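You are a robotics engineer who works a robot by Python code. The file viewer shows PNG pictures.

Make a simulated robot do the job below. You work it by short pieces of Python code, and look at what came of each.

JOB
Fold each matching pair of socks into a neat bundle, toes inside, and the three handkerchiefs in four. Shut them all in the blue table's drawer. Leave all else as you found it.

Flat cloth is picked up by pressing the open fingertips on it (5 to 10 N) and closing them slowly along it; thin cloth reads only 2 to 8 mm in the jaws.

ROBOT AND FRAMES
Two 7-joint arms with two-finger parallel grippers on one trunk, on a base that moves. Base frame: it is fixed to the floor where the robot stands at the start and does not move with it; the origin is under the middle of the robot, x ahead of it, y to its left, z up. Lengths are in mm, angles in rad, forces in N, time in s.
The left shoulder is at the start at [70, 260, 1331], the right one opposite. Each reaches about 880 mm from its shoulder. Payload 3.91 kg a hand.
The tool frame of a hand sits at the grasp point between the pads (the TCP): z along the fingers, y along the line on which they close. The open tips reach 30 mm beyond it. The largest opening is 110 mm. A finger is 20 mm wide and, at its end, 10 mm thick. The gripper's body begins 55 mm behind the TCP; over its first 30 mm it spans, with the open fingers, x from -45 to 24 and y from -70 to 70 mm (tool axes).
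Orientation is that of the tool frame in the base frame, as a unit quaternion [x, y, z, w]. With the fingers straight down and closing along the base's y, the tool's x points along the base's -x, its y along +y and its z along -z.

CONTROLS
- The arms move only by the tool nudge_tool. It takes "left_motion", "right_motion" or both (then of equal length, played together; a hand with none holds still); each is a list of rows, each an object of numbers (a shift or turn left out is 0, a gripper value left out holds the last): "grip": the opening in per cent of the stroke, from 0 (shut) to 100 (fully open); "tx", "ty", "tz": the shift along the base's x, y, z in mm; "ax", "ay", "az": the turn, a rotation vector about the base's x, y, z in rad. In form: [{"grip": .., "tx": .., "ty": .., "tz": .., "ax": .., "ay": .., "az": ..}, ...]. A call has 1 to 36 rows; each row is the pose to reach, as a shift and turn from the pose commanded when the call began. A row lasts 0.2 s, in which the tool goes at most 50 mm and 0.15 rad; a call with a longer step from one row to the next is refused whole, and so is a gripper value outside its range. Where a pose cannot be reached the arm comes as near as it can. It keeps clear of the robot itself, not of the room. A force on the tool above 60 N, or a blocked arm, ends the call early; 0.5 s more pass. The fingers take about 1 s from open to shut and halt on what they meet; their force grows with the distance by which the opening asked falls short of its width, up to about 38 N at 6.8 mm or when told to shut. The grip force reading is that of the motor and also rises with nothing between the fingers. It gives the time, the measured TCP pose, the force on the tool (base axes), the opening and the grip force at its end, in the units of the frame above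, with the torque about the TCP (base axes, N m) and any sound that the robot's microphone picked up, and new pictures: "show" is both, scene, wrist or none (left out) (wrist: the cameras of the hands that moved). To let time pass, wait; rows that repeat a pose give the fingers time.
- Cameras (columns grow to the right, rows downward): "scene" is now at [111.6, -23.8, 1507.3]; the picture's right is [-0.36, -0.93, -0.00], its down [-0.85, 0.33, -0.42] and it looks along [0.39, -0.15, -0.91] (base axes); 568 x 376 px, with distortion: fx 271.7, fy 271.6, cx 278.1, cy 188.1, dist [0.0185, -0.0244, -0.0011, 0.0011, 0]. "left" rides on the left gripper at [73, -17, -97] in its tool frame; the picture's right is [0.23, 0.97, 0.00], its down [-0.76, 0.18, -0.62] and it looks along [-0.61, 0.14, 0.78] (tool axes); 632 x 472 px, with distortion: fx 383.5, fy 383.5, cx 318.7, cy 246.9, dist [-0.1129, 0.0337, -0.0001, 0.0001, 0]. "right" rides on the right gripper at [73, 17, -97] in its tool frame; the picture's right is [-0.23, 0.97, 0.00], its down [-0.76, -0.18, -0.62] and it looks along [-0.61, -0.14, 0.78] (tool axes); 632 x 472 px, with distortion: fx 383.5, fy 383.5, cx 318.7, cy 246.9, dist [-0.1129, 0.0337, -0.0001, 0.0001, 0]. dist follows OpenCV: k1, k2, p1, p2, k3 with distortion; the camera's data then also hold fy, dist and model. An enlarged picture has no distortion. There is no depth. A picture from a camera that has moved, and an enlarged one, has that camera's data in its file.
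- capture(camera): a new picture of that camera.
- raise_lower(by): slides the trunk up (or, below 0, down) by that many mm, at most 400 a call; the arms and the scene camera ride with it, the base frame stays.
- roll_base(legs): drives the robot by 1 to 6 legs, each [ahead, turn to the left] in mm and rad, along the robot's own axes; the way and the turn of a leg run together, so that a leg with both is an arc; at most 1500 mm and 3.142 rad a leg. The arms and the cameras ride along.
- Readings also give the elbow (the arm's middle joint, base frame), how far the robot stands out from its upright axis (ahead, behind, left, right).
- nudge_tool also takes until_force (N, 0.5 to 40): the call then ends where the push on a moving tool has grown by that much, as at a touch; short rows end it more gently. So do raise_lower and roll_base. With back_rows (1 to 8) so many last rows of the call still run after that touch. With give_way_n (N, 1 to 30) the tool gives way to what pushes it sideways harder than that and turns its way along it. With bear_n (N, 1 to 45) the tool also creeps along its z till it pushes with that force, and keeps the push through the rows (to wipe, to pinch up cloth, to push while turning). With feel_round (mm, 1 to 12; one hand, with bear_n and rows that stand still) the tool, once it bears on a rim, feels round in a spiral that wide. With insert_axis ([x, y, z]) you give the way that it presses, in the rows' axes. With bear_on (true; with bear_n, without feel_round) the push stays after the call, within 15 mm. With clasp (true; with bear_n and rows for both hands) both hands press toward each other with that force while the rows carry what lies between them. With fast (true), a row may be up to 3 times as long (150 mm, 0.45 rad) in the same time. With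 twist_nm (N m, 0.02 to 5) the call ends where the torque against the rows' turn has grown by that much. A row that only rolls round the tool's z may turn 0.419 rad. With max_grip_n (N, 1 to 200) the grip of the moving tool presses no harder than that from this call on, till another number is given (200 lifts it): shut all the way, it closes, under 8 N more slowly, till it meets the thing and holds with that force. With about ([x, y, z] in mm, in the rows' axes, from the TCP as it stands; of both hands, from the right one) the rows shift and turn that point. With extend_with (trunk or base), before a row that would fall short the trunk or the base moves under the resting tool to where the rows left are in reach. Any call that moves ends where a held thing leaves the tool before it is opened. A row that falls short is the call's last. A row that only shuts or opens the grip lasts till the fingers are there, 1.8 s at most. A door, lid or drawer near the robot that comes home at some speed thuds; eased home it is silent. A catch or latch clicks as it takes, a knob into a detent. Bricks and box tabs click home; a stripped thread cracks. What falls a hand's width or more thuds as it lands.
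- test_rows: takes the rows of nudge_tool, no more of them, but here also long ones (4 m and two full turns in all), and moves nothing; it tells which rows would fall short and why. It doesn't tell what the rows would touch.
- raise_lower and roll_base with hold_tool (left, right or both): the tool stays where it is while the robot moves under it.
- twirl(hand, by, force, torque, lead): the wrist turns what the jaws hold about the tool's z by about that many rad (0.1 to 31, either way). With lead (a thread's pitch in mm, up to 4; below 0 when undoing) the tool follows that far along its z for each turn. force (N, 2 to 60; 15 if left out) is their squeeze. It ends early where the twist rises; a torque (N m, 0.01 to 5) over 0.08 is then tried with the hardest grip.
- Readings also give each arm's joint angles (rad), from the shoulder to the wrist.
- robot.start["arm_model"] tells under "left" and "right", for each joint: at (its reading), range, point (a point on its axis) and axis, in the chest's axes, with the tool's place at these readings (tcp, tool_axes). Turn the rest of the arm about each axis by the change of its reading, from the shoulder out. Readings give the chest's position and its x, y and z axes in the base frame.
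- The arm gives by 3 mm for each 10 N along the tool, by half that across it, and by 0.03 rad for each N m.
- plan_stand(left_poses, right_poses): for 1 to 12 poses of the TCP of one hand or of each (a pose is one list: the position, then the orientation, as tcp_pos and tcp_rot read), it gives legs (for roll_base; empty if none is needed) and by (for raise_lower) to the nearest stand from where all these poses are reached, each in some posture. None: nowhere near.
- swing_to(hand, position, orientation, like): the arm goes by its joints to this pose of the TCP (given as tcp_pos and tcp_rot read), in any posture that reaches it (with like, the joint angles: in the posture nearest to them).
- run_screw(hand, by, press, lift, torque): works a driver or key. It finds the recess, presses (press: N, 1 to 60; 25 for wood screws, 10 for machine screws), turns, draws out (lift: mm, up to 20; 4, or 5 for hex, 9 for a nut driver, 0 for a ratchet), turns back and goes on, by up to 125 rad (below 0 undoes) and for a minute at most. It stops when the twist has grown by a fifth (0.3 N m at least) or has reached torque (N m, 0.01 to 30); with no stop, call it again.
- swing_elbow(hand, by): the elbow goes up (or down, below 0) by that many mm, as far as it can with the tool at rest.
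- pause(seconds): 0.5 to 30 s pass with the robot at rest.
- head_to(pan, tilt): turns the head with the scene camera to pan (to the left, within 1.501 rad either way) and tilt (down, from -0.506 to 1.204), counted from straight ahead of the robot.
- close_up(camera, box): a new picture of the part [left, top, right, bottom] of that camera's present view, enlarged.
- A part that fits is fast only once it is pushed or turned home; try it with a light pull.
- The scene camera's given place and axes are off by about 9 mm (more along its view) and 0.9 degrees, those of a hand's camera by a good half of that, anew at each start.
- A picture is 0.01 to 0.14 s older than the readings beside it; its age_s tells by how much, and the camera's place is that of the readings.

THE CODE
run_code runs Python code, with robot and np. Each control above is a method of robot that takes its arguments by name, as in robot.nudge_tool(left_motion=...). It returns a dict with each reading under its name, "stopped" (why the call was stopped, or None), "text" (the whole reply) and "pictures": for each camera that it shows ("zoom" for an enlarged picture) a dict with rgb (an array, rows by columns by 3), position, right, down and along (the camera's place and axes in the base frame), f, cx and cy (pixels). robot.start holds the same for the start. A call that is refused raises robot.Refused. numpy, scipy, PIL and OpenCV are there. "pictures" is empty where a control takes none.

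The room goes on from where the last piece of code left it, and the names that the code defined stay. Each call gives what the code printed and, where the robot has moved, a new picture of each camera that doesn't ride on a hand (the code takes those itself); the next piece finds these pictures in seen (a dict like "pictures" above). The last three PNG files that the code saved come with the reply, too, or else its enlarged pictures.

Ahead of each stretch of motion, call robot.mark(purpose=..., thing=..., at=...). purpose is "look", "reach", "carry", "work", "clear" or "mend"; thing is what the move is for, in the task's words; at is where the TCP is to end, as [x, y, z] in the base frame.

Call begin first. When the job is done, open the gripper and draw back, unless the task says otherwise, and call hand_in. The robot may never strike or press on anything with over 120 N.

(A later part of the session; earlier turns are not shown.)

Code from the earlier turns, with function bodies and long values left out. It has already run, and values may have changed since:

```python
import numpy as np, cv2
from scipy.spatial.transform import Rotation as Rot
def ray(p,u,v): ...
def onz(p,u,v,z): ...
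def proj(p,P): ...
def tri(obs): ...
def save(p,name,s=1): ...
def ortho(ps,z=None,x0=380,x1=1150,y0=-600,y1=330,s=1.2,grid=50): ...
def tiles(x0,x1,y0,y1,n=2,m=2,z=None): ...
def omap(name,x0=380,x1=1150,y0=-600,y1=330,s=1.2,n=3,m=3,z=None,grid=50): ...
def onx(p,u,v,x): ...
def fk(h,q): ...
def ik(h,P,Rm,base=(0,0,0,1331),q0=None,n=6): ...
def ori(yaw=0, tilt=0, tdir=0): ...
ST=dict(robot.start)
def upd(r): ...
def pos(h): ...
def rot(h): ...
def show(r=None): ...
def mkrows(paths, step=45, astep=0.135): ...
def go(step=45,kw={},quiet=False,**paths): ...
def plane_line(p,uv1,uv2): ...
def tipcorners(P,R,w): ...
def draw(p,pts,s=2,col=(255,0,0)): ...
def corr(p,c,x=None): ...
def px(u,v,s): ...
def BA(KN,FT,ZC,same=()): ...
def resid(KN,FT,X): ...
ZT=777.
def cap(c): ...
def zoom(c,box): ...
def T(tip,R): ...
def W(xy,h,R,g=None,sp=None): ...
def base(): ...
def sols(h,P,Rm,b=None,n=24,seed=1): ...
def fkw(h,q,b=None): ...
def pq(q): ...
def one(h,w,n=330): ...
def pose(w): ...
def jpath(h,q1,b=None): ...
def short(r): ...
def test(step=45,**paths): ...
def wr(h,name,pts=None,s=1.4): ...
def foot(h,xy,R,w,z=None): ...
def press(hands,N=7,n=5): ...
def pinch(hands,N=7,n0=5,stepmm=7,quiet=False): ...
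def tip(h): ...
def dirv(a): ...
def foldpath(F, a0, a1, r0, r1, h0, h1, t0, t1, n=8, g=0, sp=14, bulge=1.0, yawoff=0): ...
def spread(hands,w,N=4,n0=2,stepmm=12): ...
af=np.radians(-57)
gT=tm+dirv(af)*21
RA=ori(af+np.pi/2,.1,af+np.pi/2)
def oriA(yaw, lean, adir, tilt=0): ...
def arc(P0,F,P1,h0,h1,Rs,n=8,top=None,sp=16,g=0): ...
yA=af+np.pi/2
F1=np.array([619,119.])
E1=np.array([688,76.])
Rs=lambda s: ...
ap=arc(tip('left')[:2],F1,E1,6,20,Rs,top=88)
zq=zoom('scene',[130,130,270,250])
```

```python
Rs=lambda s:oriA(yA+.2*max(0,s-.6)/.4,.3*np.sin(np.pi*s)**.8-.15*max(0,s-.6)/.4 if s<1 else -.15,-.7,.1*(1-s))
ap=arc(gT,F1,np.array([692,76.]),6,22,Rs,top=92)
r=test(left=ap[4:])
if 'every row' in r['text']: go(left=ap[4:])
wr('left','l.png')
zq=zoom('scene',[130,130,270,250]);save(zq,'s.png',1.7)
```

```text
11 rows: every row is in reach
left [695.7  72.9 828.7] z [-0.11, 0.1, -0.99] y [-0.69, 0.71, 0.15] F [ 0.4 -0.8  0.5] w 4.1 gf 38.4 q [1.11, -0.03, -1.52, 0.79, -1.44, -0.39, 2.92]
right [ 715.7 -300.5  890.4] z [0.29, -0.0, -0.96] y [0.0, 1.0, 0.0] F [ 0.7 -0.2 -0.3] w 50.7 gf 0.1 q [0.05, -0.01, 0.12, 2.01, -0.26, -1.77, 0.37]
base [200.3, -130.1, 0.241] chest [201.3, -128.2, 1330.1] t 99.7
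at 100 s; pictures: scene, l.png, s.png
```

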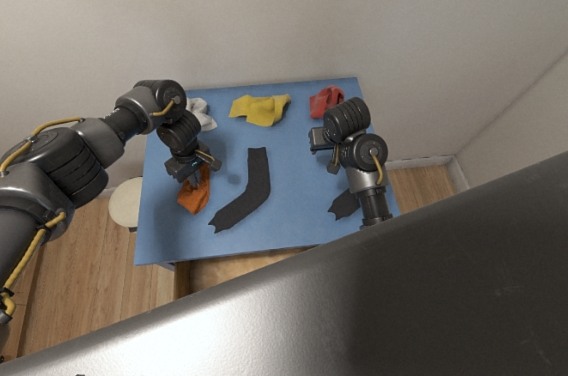

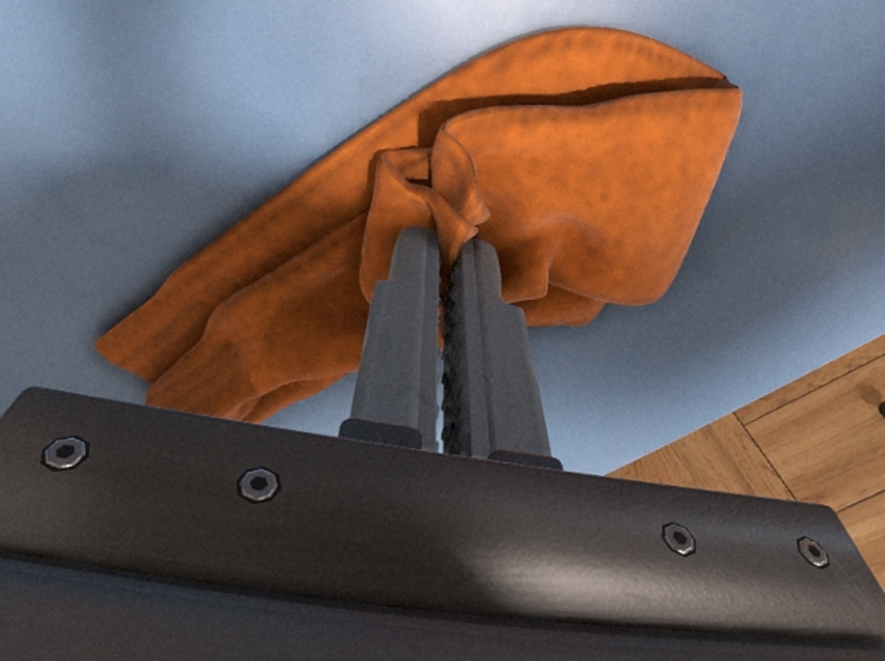

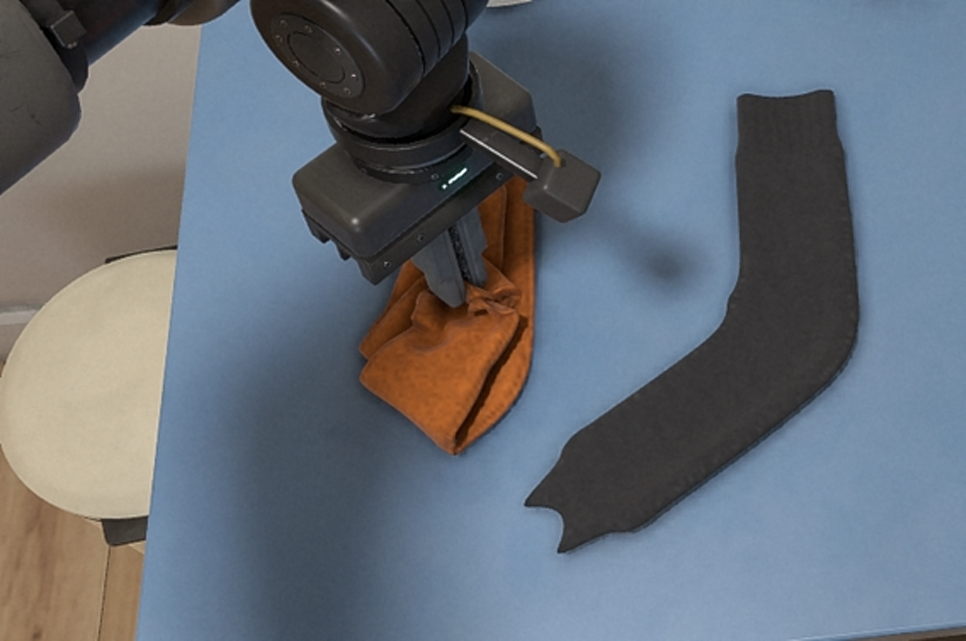

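```python
robot.mark(purpose='clear',thing='orange socks',at=[700,75,870])
Rn=rot('left');tp=tip('left')[:2]
go(left=[W(tp,18,Rn,0,4),W(tp+[0.5,0],19,Rn,20),W(tp+[3,0],34,Rn,26,8),W(tp+[12,0],62,ori(.45,.1,0),32,16)])
wr('left','l.png')
RC=ori(-np.pi/2,.12,-np.pi/2)
test(left=[W([750,70],62,ori(-.6,.15,-.3),34),W([790,64],45,RC,34),W([790,64],6,RC,34)])
```

```text
left [700.9  76.6 868.5] z [0.1, -0.0, -0.99] y [-0.43, 0.9, -0.05] F [ 0.1 -0.3  0. ] w 32.5 gf 0.0 q [1.15, 0.18, -1.55, 1.29, -1.32, -0.46, 2.83]
right [ 715.6 -300.1  890.4] z [0.29, -0.0, -0.96] y [0.0, 1.0, -0.0] F [ 0.4 -0.4  0. ] w 50.7 gf 0.0 q [0.05, -0.01, 0.12, 2.01, -0.26, -1.77, 0.37]
base [200.3, -130.1, 0.241] chest [201.3, -127.5, 1331.5] t 102.0
17 rows: every row is in reach
at 102 s; pictures: scene, l.png
```

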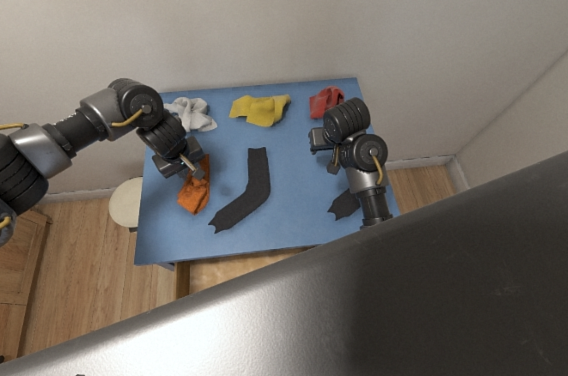

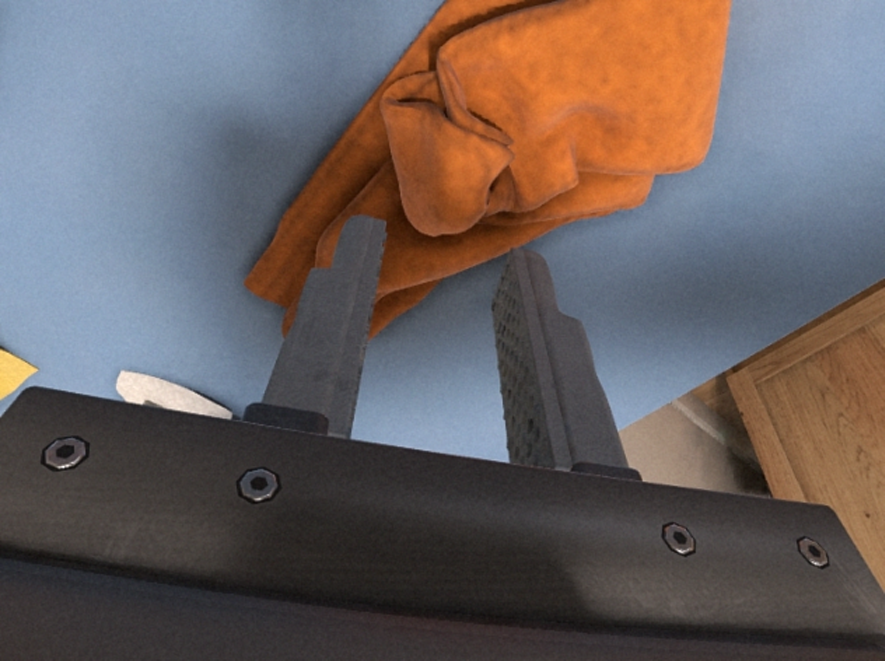

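```python
Lq=cap('left');cc=onz(Lq,*px(245,286,1.4),783);print(cc)
gC=np.array([cc[0]-15,cc[1]+28])
robot.mark(purpose='reach',thing='orange socks: cuffs',at=[gC[0],gC[1],813])
go(left=[W([750,70],62,ori(-.6,.15,-.3),34),W(gC,45,RC,34)])
Lq=wr('left','l.png',foot('left',gC,RC,34))
T3=omap('o.png',560,860,-40,200,s=3,n=2,m=2,z=ZT+10)
```

```text
[801.2  40.2 783. ]
left [786.8  70.8 852. ] z [-0.0, -0.12, -0.99] y [1.0, -0.0, -0.0] F [-0.6 -0.2 -0.1] w 32.5 gf 0.0 q [1.31, -0.14, -2.14, 0.56, -0.97, 0.38, 0.65]
right [ 715.8 -300.3  890.4] z [0.29, -0.0, -0.96] y [0.0, 1.0, 0.0] F [ 0.  -0.6 -0.2] w 50.7 gf 0.1 q [0.05, -0.01, 0.12, 2.01, -0.26, -1.77, 0.37]
base [200.3, -130.1, 0.241] chest [201.5, -127.8, 1330.8] t 105.7
at 106 s; pictures: scene, l.png, o.png
```

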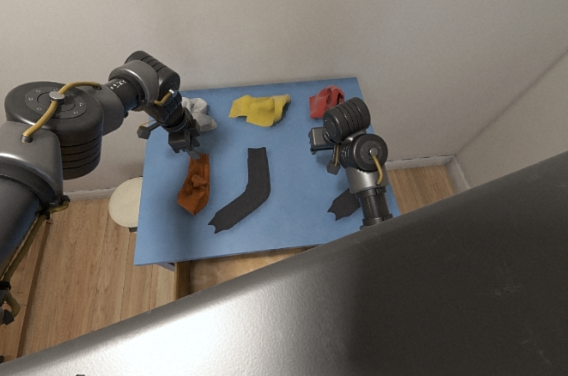

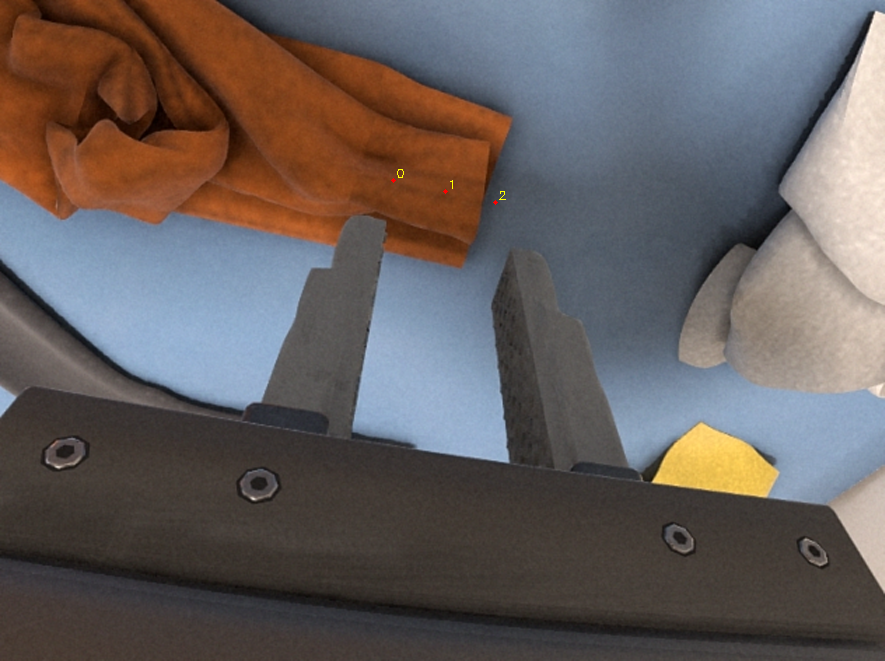

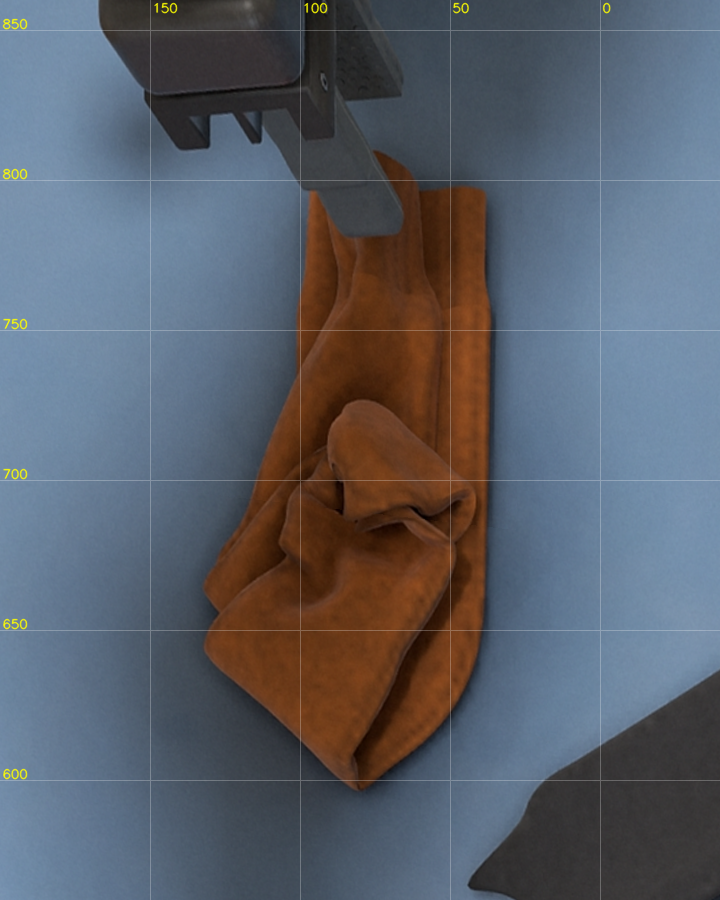

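```python
print(onz(Lq,*px(512,118,1.4),783),onz(Lq,*px(463,267,1.4),783))
gC=np.array([780,70.])
F2=np.array([703,71.]);E2=np.array([648,89.])
Rs=lambda s:oriA(-np.pi/2-.3*s,.85*s,-.3,.12*(1-s))
ap=arc(gC,F2,E2,6,34,Rs,top=84)
r=test(left=[W(gC,9,RC,28,12)]+ap)
if 'every row' in r['text']:
    robot.mark(purpose='work',thing='orange socks: fold the cuffs over the toes',at=ap[-1][0].tolist())
    go(left=[W(gC,9,RC,29,12)],quiet=True)
    pinch(['left'],7,3,stepmm=8)
    wr('left','l0.png')
    if ST['left_grip_width']>2: go(left=ap[:4])
    wr('left','l.png')
    zq=zoom('scene',[130,130,270,250]);save(zq,'s.png',1.7)
```

```text
[800.3  96.5 783. ] [799.5  39.7 783. ]
22 rows: every row is in reach
left [779.3  73.5 815.3] z [0.0, -0.12, -0.99] y [1.0, 0.0, 0.0] F [-1.4  0.   7. ] w 4.1 gf 37.9 q [1.24, -0.18, -2.28, 0.48, -0.86, 0.46, 0.7]
right [ 715.2 -300.5  890.7] z [0.29, -0.0, -0.96] y [0.0, 1.0, 0.0] F [ 0.6  0.1 -0.1] w 50.7 gf 0.1 q [0.05, -0.01, 0.12, 2.01, -0.26, -1.77, 0.37]
base [200.3, -130.1, 0.241] chest [200.5, -128.2, 1330.3] t 110.2
left tip [779.3  69.9 785.5]
left [692.3  77.  885.2] z [0.38, -0.19, -0.91] y [0.9, -0.12, 0.41] F [-0.4 -0.3  0.3] w 3.9 gf 38.1 q [1.37, 0.35, -2.04, 1.71, -0.67, -0.5, 0.79]
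right [ 715.8 -300.2  890.4] z [0.29, -0.0, -0.96] y [0.0, 1.0, 0.0] F [ 0.7 -0.3 -0.2] w 50.7 gf 0.0 q [0.05, -0.01, 0.12, 2.01, -0.26, -1.77, 0.37]
base [200.3, -130.1, 0.241] chest [201.5, -127.9, 1330.3] t 112.7
at 113 s; pictures: scene, l0.png, l.png, s.png
```

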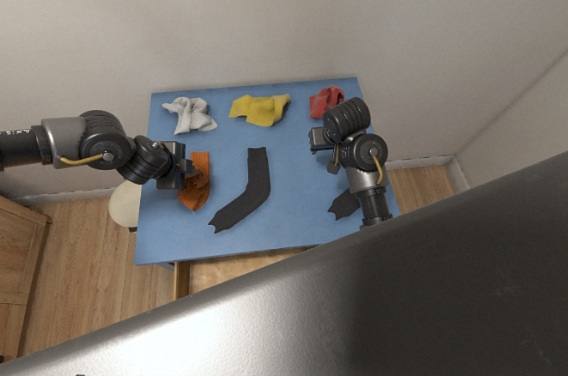

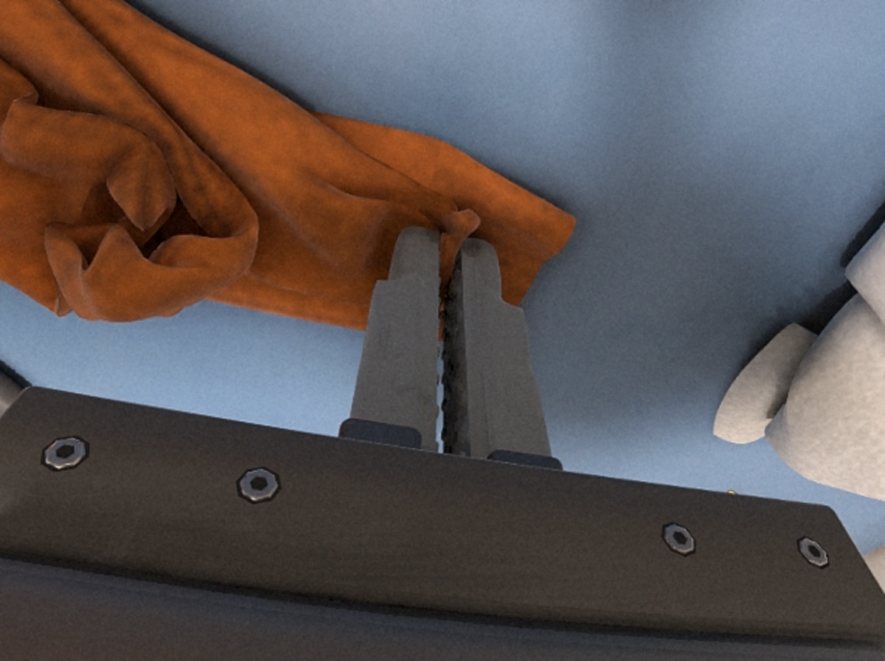

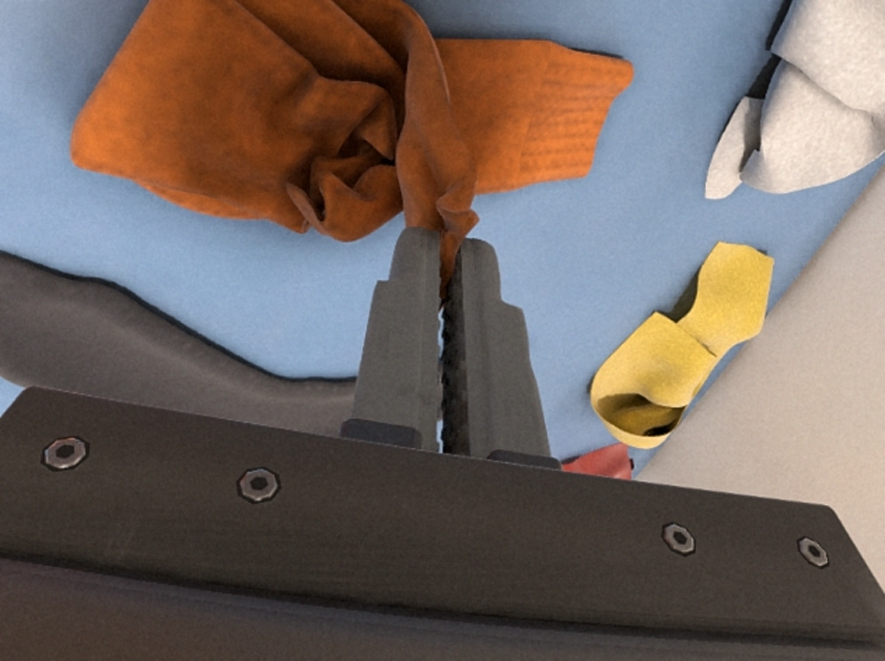

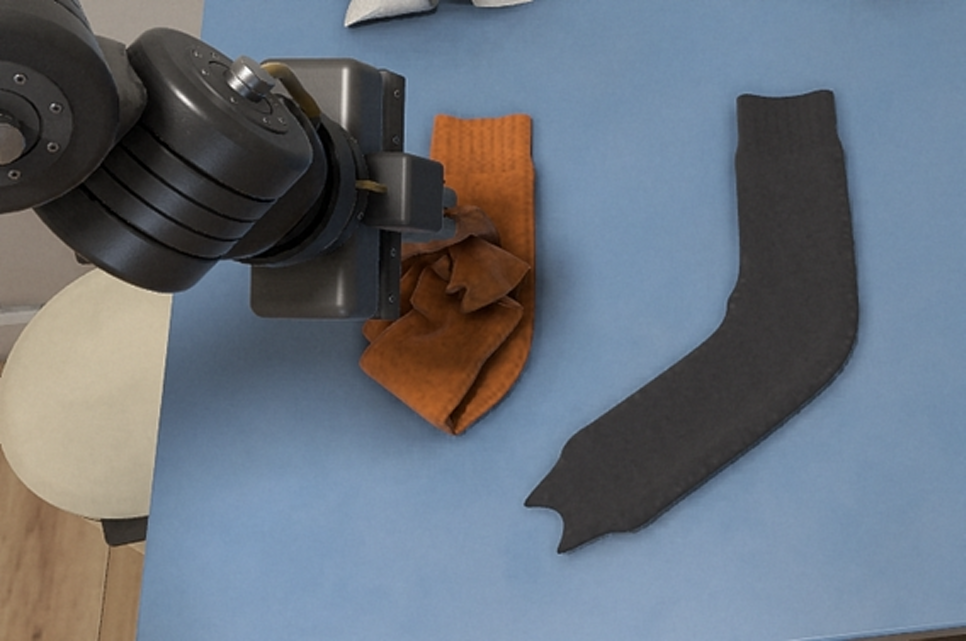

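```python
Rs=lambda s:oriA(-np.pi/2-.15*s,.85*s,-.2,.12*(1-s))
ap=arc(gC,np.array([703,73.]),np.array([653,78.]),6,30,Rs,top=84)
go(left=ap[4:])
wr('left','l.png')
zq=zoom('scene',[130,130,270,250]);save(zq,'s.png',1.7)
```

```text
left [630.5  82.4 826.7] z [0.74, -0.14, -0.66] y [0.65, -0.08, 0.75] F [-0.3  0.   0.9] w 3.7 gf 38.2 q [1.02, 0.45, -2.29, 1.8, 0.56, -0.98, -0.15]
right [ 715.8 -300.1  890.7] z [0.29, -0.0, -0.96] y [0.0, 1.0, 0.0] F [ 0.5 -0.4 -0.1] w 50.7 gf 0.2 q [0.05, -0.01, 0.12, 2.01, -0.26, -1.77, 0.37]
base [200.3, -130.1, 0.241] chest [201.4, -127.8, 1331.7] t 114.8
at 115 s; pictures: scene, l.png, s.png
```

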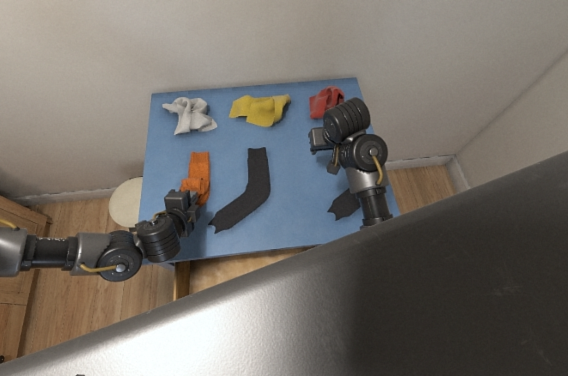

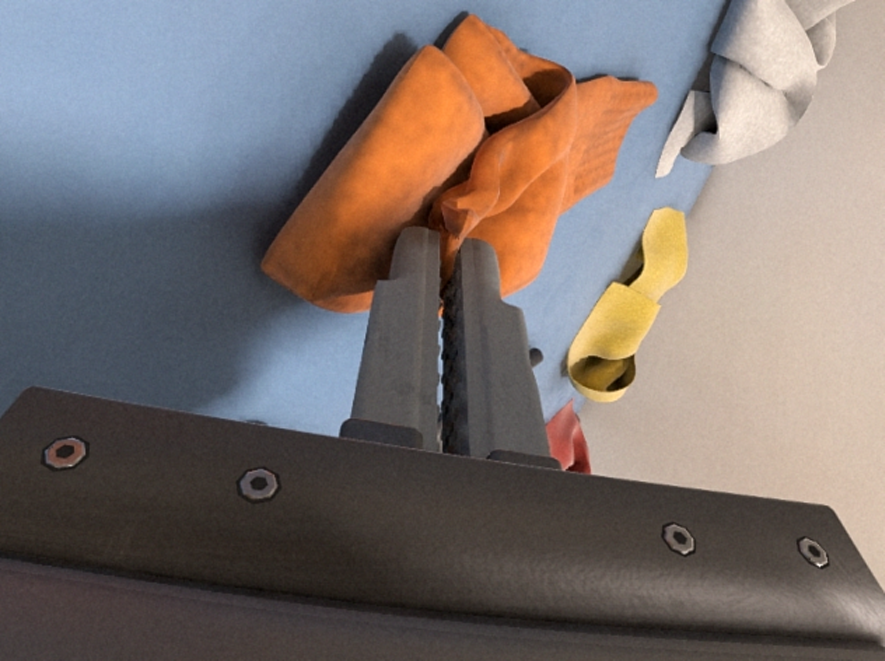

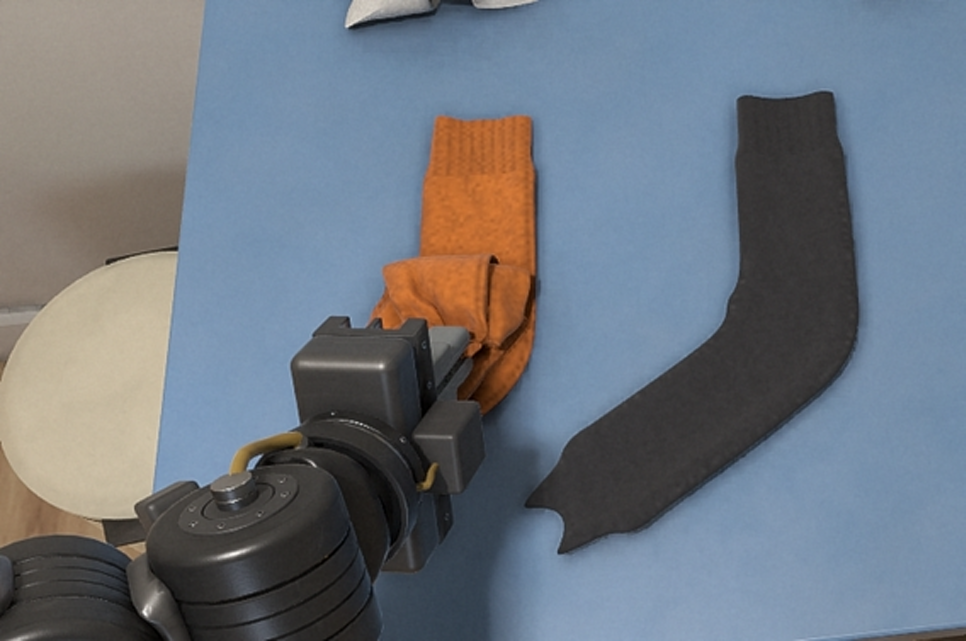

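```python
cA=onz(zq,*px(437,117,1.7),782);cB=onz(zq,*px(532,116,1.7),782);print(cA,cB)
gC=np.array([(cA[0]+cB[0])/2-19,(cA[1]+cB[1])/2])
Rn=rot('left');tp=tip('left')[:2]
robot.mark(purpose='reach',thing='orange socks: lower cuff',at=[gC[0],gC[1],813])
pth=[W(tp,29,Rn,0),W(tp+[-2,0],31,Rn,16),W(tp+[-18,2],48,Rn,22,10),W(tp+[5,0],75,oriA(-np.pi/2-.1,.55,-.2),26,25),W(gC+[-35,0],65,oriA(-np.pi/2,.12,-.2,.1),26),W(gC,24,RC,26,25)]
r=test(left=pth)
if 'every row' in r['text']: go(left=pth)
Lq=wr('left','l.png',foot('left',gC,RC,26,782))
T3=omap('o.png',560,860,-40,200,s=3,n=2,m=2,z=ZT+15)
```

```text
[814.   94.1 782. ] [808.2  38.2 782. ]
15 rows: every row is in reach
left [792.5  68.6 830.6] z [0.0, -0.12, -0.99] y [1.0, 0.0, 0.0] F [-0.2 -0.2  0.2] w 24.7 gf 0.2 q [1.22, -0.26, -2.33, 0.28, -0.91, 0.59, 0.64]
right [ 716.  -300.5  890.3] z [0.29, -0.0, -0.96] y [0.0, 1.0, 0.0] F [ 0.7 -0.5  0.1] w 50.7 gf 0.0 q [0.05, -0.01, 0.12, 2.01, -0.26, -1.77, 0.37]
base [200.3, -130.1, 0.241] chest [201.8, -127.9, 1330.7] t 119.0
at 119 s; pictures: scene, l.png, o.png
```

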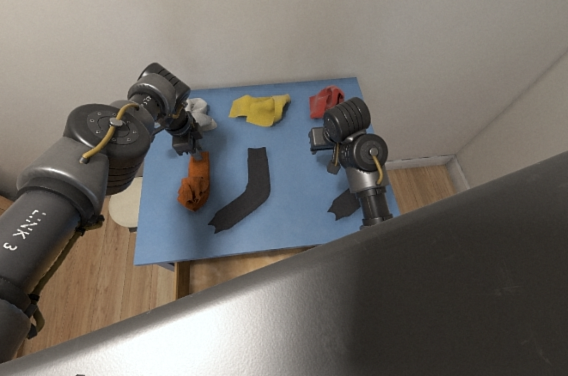

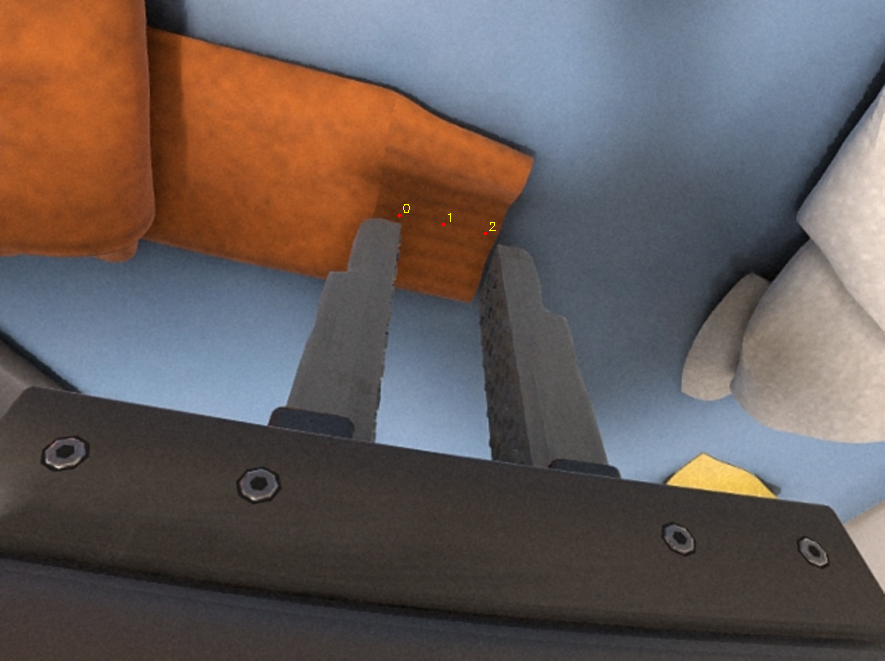

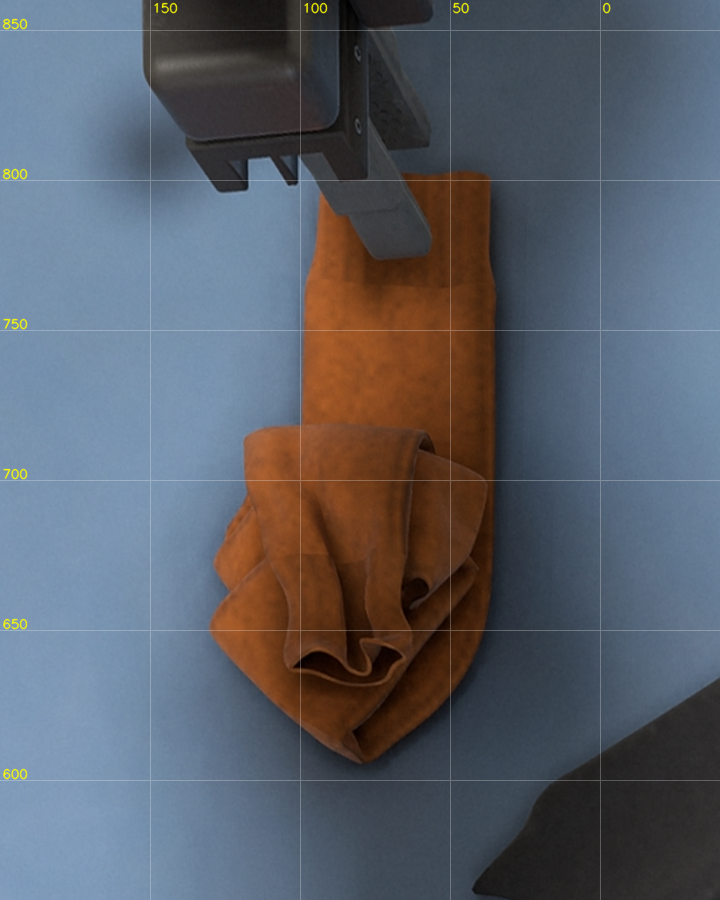

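```python
gC=np.array([790,66.]);RC2=ori(-np.pi/2,.16,-np.pi/2)
Rs=lambda s:oriA(-np.pi/2,.85*s,0,.16*(1-s))
ap=arc(gC,np.array([708,66.]),np.array([660,66.]),6,38,Rs,top=84)
r=test(left=[W(gC,8,RC2,26,12),W(gC,2,RC2,26,12)]+ap)
if 'every row' in r['text']:
    robot.mark(purpose='work',thing='orange socks: wrap the lower cuff over',at=ap[-1][0].tolist())
    go(left=[W(gC,9,RC2,None,12)],quiet=True)
    pinch(['left'],7,3,stepmm=8)
    wr('left','l0.png')
    if ST['left_grip_width']>1.5: go(left=ap)
    wr('left','l.png')
    zq=zoom('scene',[130,130,270,250]);save(zq,'s.png',1.7)
```

```text
22 rows: every row is in reach
left [790.7  70.6 813.2] z [-0.0, -0.16, -0.99] y [1.0, -0.0, 0.0] F [ 0.  -0.4  8.2] w 3.2 gf 37.7 q [1.19, -0.25, -2.48, 0.29, -0.74, 0.69, 0.77]
right [ 715.2 -300.7  890.7] z [0.29, -0.0, -0.96] y [0.0, 1.0, 0.0] F [ 0.4 -0.7 -0.1] w 50.7 gf 0.1 q [0.05, -0.01, 0.12, 2.01, -0.26, -1.77, 0.37]
base [200.3, -130.1, 0.241] chest [200.6, -128.3, 1330.7] t 122.7
left tip [790.7  65.9 783.6]
left [636.8  66.2 832.3] z [0.75, 0.0, -0.67] y [0.67, -0.0, 0.75] F [-0.5  0.1  0.8] w 3.1 gf 37.6 q [1.26, 0.16, -2.54, 1.81, 0.07, -1.27, 0.74]
right [ 715.7 -300.4  890.5] z [0.29, -0.0, -0.96] y [0.0, 1.0, -0.0] F [-0.1 -0.3  0. ] w 50.7 gf 0.0 q [0.05, -0.01, 0.12, 2.01, -0.26, -1.77, 0.37]
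base [200.3, -130.1, 0.241] chest [201.4, -127.7, 1330.8] t 126.9
at 129 s; pictures: scene, l0.png, l.png, s.png
```

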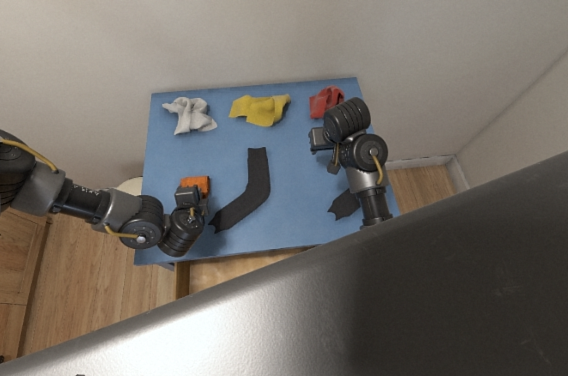

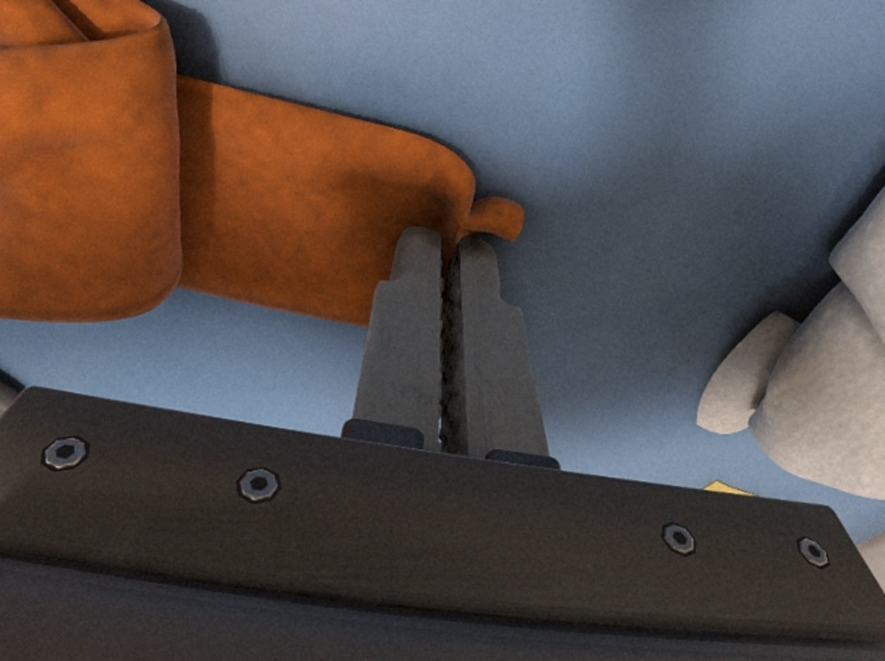

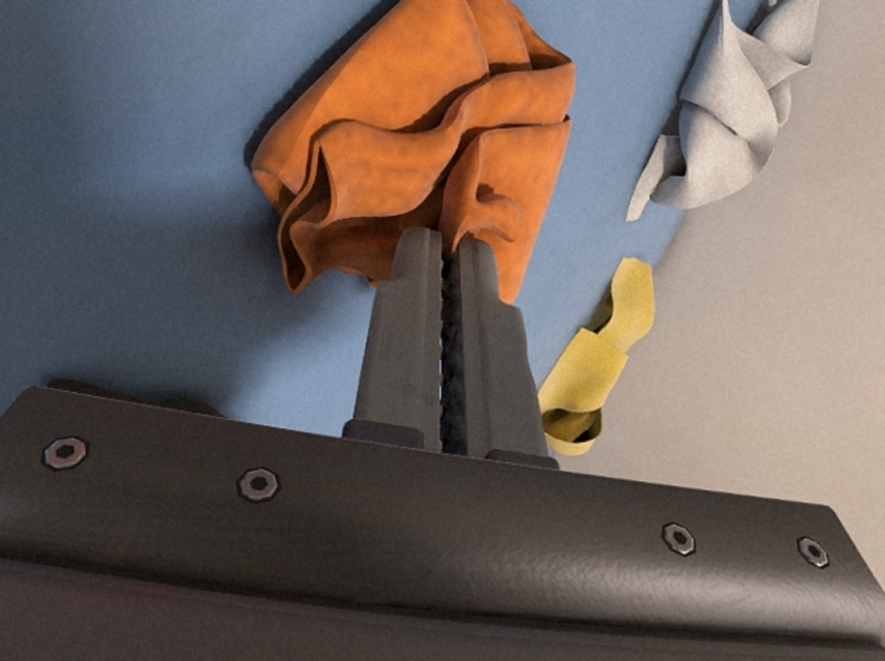

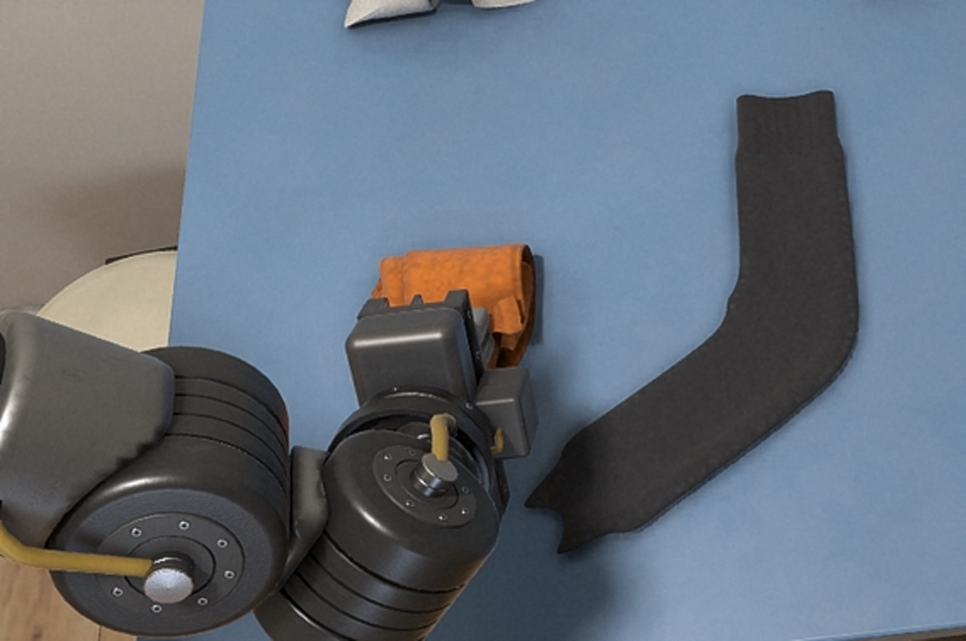

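```python
Rn=rot('left');tp=tip('left')[:2]
robot.mark(purpose='clear',thing='orange sock bundle',at=[640,110,880])
pth=[W(tp+[-2,0],35,Rn,0),W(tp+[-4,0],37,Rn,16),W(tp+[-20,2],56,Rn,24,10),W([650,100],80,oriA(-np.pi/2,.2,0,.1),60,25)]
go(left=pth)
Lq=wr('left','l.png')
T3=omap('o.png',560,800,-40,200,s=3.5,n=1,m=1,z=ZT+20)
```

```text
left [643.5 102.9 885.9] z [0.2, -0.1, -0.97] y [0.98, 0.0, 0.2] F [ 0.  -0.1  0. ] w 60.2 gf 0.0 q [1.1, 0.43, -1.52, 1.73, -1.26, -0.55, 0.92]
right [ 715.9 -300.4  890.4] z [0.29, -0.0, -0.96] y [0.0, 1.0, -0.0] F [ 0.8 -0.2 -0.2] w 50.7 gf 0.1 q [0.05, -0.01, 0.12, 2.01, -0.26, -1.77, 0.37]
base [200.3, -130.1, 0.241] chest [201.6, -127.7, 1330.2] t 132.5
at 132 s; pictures: scene, l.png, o.png
```

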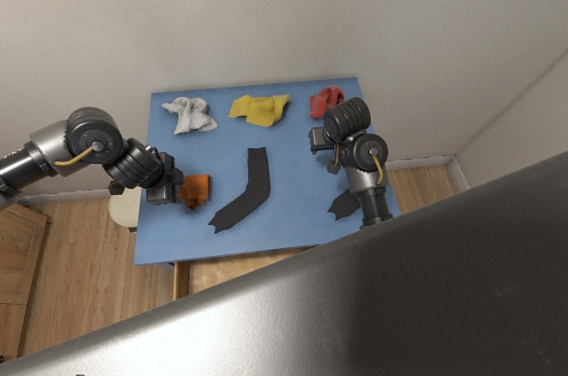

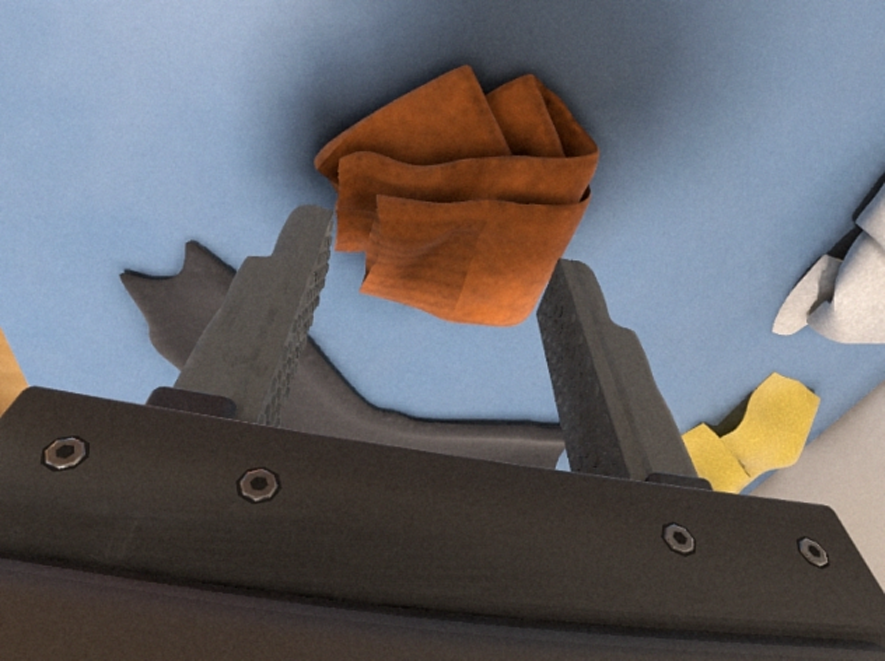

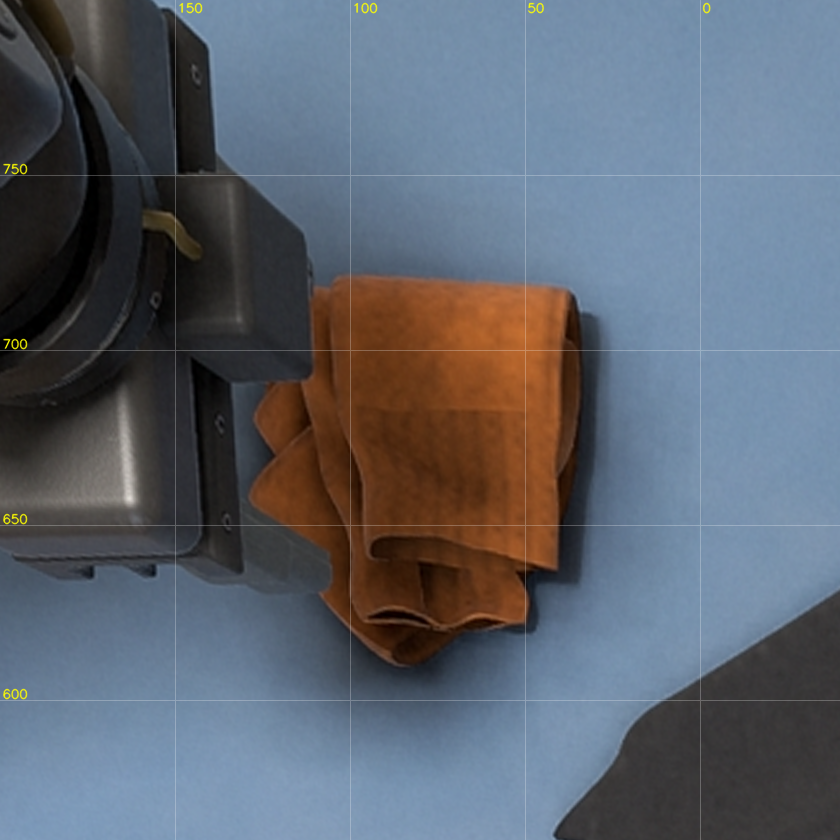

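```python
ZF=628.
def WZ(xy,z,R,g=None,sp=None): return W(xy,z-ZT,R,g,sp)
gB=np.array([691,76.]);RB=ori(0,.1,0)
RP=oriA(0,.28,np.pi/2,.25)
pick=[W([680,84],62,ori(-.5,.12,0),100),W(gB,50,RB,100),W(gB,7,RB,100,20)]
car=[W(gB,70,RB,45),W([520,75],75,ori(0,.15,0),45),W([430,70],55,oriA(0,.1,np.pi/2,.2),45),WZ([440,80],720,RP,45),WZ([448,90],ZF+12,RP,45)]
test(left=pick+car)
def handpts(P,R,w):
    pts=[]
    for sy in(-1,1):
        for x in(-10,10):
            pts+=[[x,sy*(w/2+10),30],[x,sy*(w/2+19),0],[x,sy*(w/2+19),-45]]
        for x in(-45,24):
            for z in(-55,-70,-85,-100): pts.append([x,sy*70,z])
    return np.array(pts)@R.T+P
def handall(h,P,R,w):
    s=-1 if h=='left' else 1
    cam=np.array([[73+a,17*s+b,-97+c] for a in(-20,20) for b in(-20,20) for c in(-20,20)])
    wr_=np.array([[50*np.cos(a),50*np.sin(a),z] for a in np.arange(0,6.3,.5) for z in(-110,-135,-160)])
    return np.r_[handpts(P,R,w),cam@R.T+P,wr_@R.T+P]
BOX={'top':([479,-500,748],[1075,237,780]),'front':([236,-415,615],[268,155,750]),'lside':([266,141,615],[700,153,740]),'rside':([266,-408,615],[700,-396,740]),'floor':([266,-396,610],[700,141,ZF])}
def clear(h,w,wd=None):
    pts=handall(h,w[0],w[1],wd if wd is not None else (w[2] or 0));o={}
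    for k,(lo,hi) in BOX.items():
        d=np.maximum(np.maximum(np.array(lo)-pts,pts-np.array(hi)),0);o[k]=round(float(np.linalg.norm(d,axis=1).min()))
    return o
for w in car[2:]: print(clear('left',w,70))
```

```text
30 rows: left hand would fall short: row 22, 23, 24, 25, 26, 27, 28, 29 (row 22: joint 5, 7 at its end; short by 27.0 mm and 0.017 rad; another posture of the arm reaches the last pose; )
{'top': 63, 'front': 170, 'lside': 98, 'rside': 421, 'floor': 198}
{'top': 19, 'front': 67, 'lside': 17, 'rside': 382, 'floor': 77}
{'top': 8, 'front': 54, 'lside': 5, 'rside': 381, 'floor': 0}
at 132 s; pictures: scene
```

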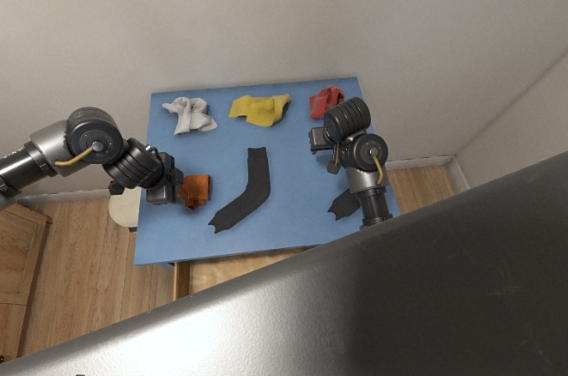

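```python
RP=oriA(-np.pi/2,.15,0,-.14)
car=[W(gB,75,RB,45),W([540,60],75,ori(-.8,.1,0),45),W([400,50],50,oriA(-np.pi/2,.1,0,0),45),WZ([408,52],720,RP,45),WZ([416,56],ZF+12,RP,45)]
test(left=pick+car)
for w in car[2:]: print(clear('left',w,70))
```

```text
35 rows: every row is in reach
{'top': 62, 'front': 113, 'lside': 116, 'rside': 433, 'floor': 195}
{'top': 22, 'front': 70, 'lside': 79, 'rside': 394, 'floor': 84}
{'top': 9, 'front': 60, 'lside': 14, 'rside': 384, 'floor': 4}
at 132 s; pictures: scene
```

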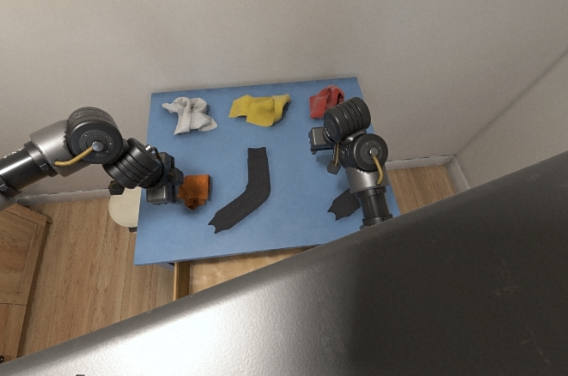

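```python
robot.mark(purpose='reach',thing='orange sock bundle',at=pick[-1][0].tolist())
go(left=pick,quiet=True)
wr('left','l0.png')
go(left=[(None,None,70),(None,None,42)])
wr('left','l.png')
zq=zoom('scene',[150,150,250,230]);save(zq,'s.png',1.4)
```

```text
left [688.3  75.6 814.8] z [0.1, 0.0, -0.99] y [-0.0, 1.0, 0.0] F [0.  0.5 1.2] w 40.1 gf 0.8 q [1.1, 0.17, -1.66, 1.22, -1.16, -0.45, 2.31]
right [ 715.7 -300.5  890.4] z [0.29, -0.0, -0.96] y [0.0, 1.0, 0.0] F [0.4 0.  0. ] w 50.7 gf 0.0 q [0.05, -0.01, 0.12, 2.01, -0.26, -1.77, 0.37]
base [200.3, -130.1, 0.241] chest [201.5, -128.0, 1330.8] t 137.6
at 138 s; pictures: scene, l0.png, l.png, s.png
```

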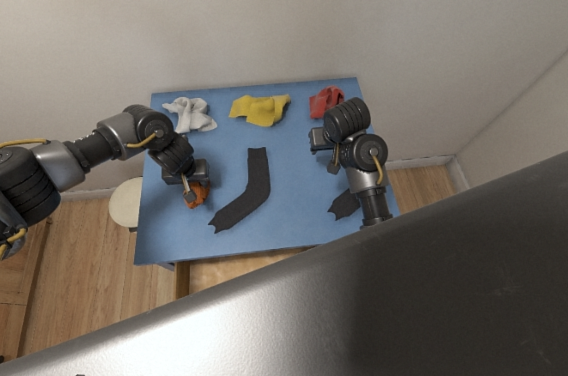

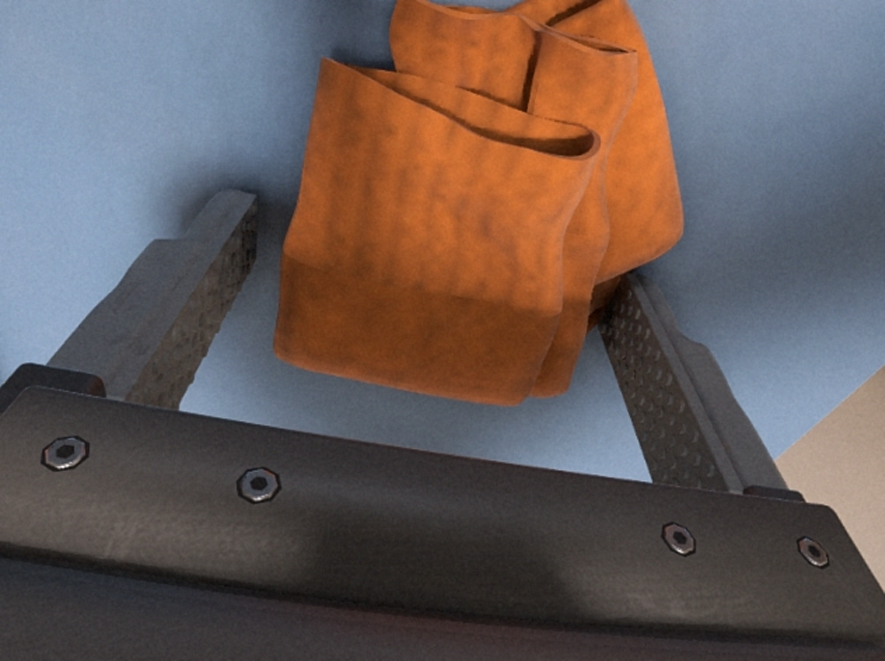

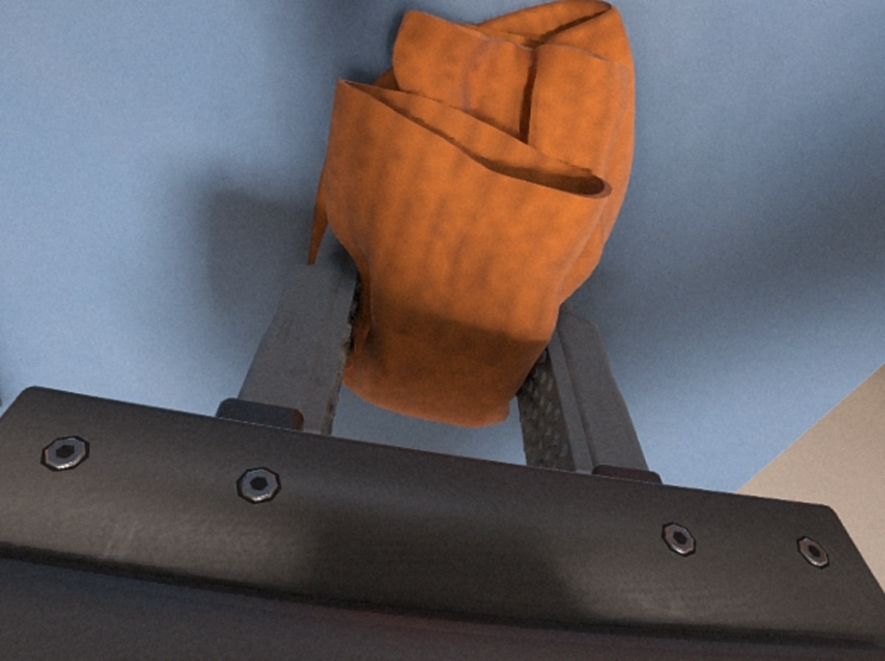

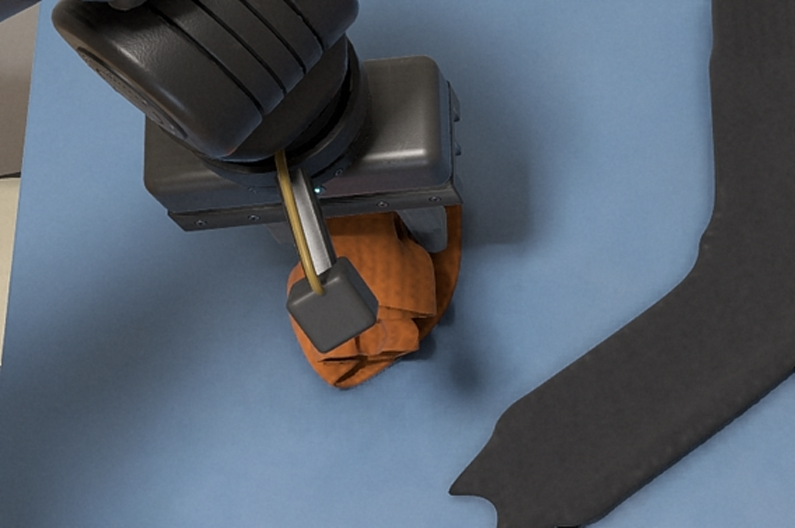

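```python
robot.mark(purpose='carry',thing='orange sock bundle',at=car[-1][0].tolist())
go(left=[(None,None,33),W(gB,25,RB,33,9),W(gB+[-10,0],60,RB,33,18)])
wr('left','l.png');wr('right','r.png')
zq=zoom('scene',[140,140,250,230]);save(zq,'s.png',1.4)
```

```text
left [677.9  76.4 866.5] z [0.1, -0.01, -0.99] y [-0.0, 1.0, -0.01] F [ 0.2 -0.2  0.6] w 32.3 gf 0.6 q [1.19, 0.22, -1.66, 1.42, -1.27, -0.42, 2.49]
right [ 715.8 -300.4  890.4] z [0.29, -0.0, -0.96] y [0.0, 1.0, 0.0] F [ 0.5 -0.2  0.1] w 50.7 gf 0.1 q [0.05, -0.01, 0.12, 2.01, -0.26, -1.77, 0.37]
base [200.3, -130.1, 0.241] chest [201.5, -127.7, 1330.2] t 140.3
at 140 s; pictures: scene, l.png, r.png, s.png
```

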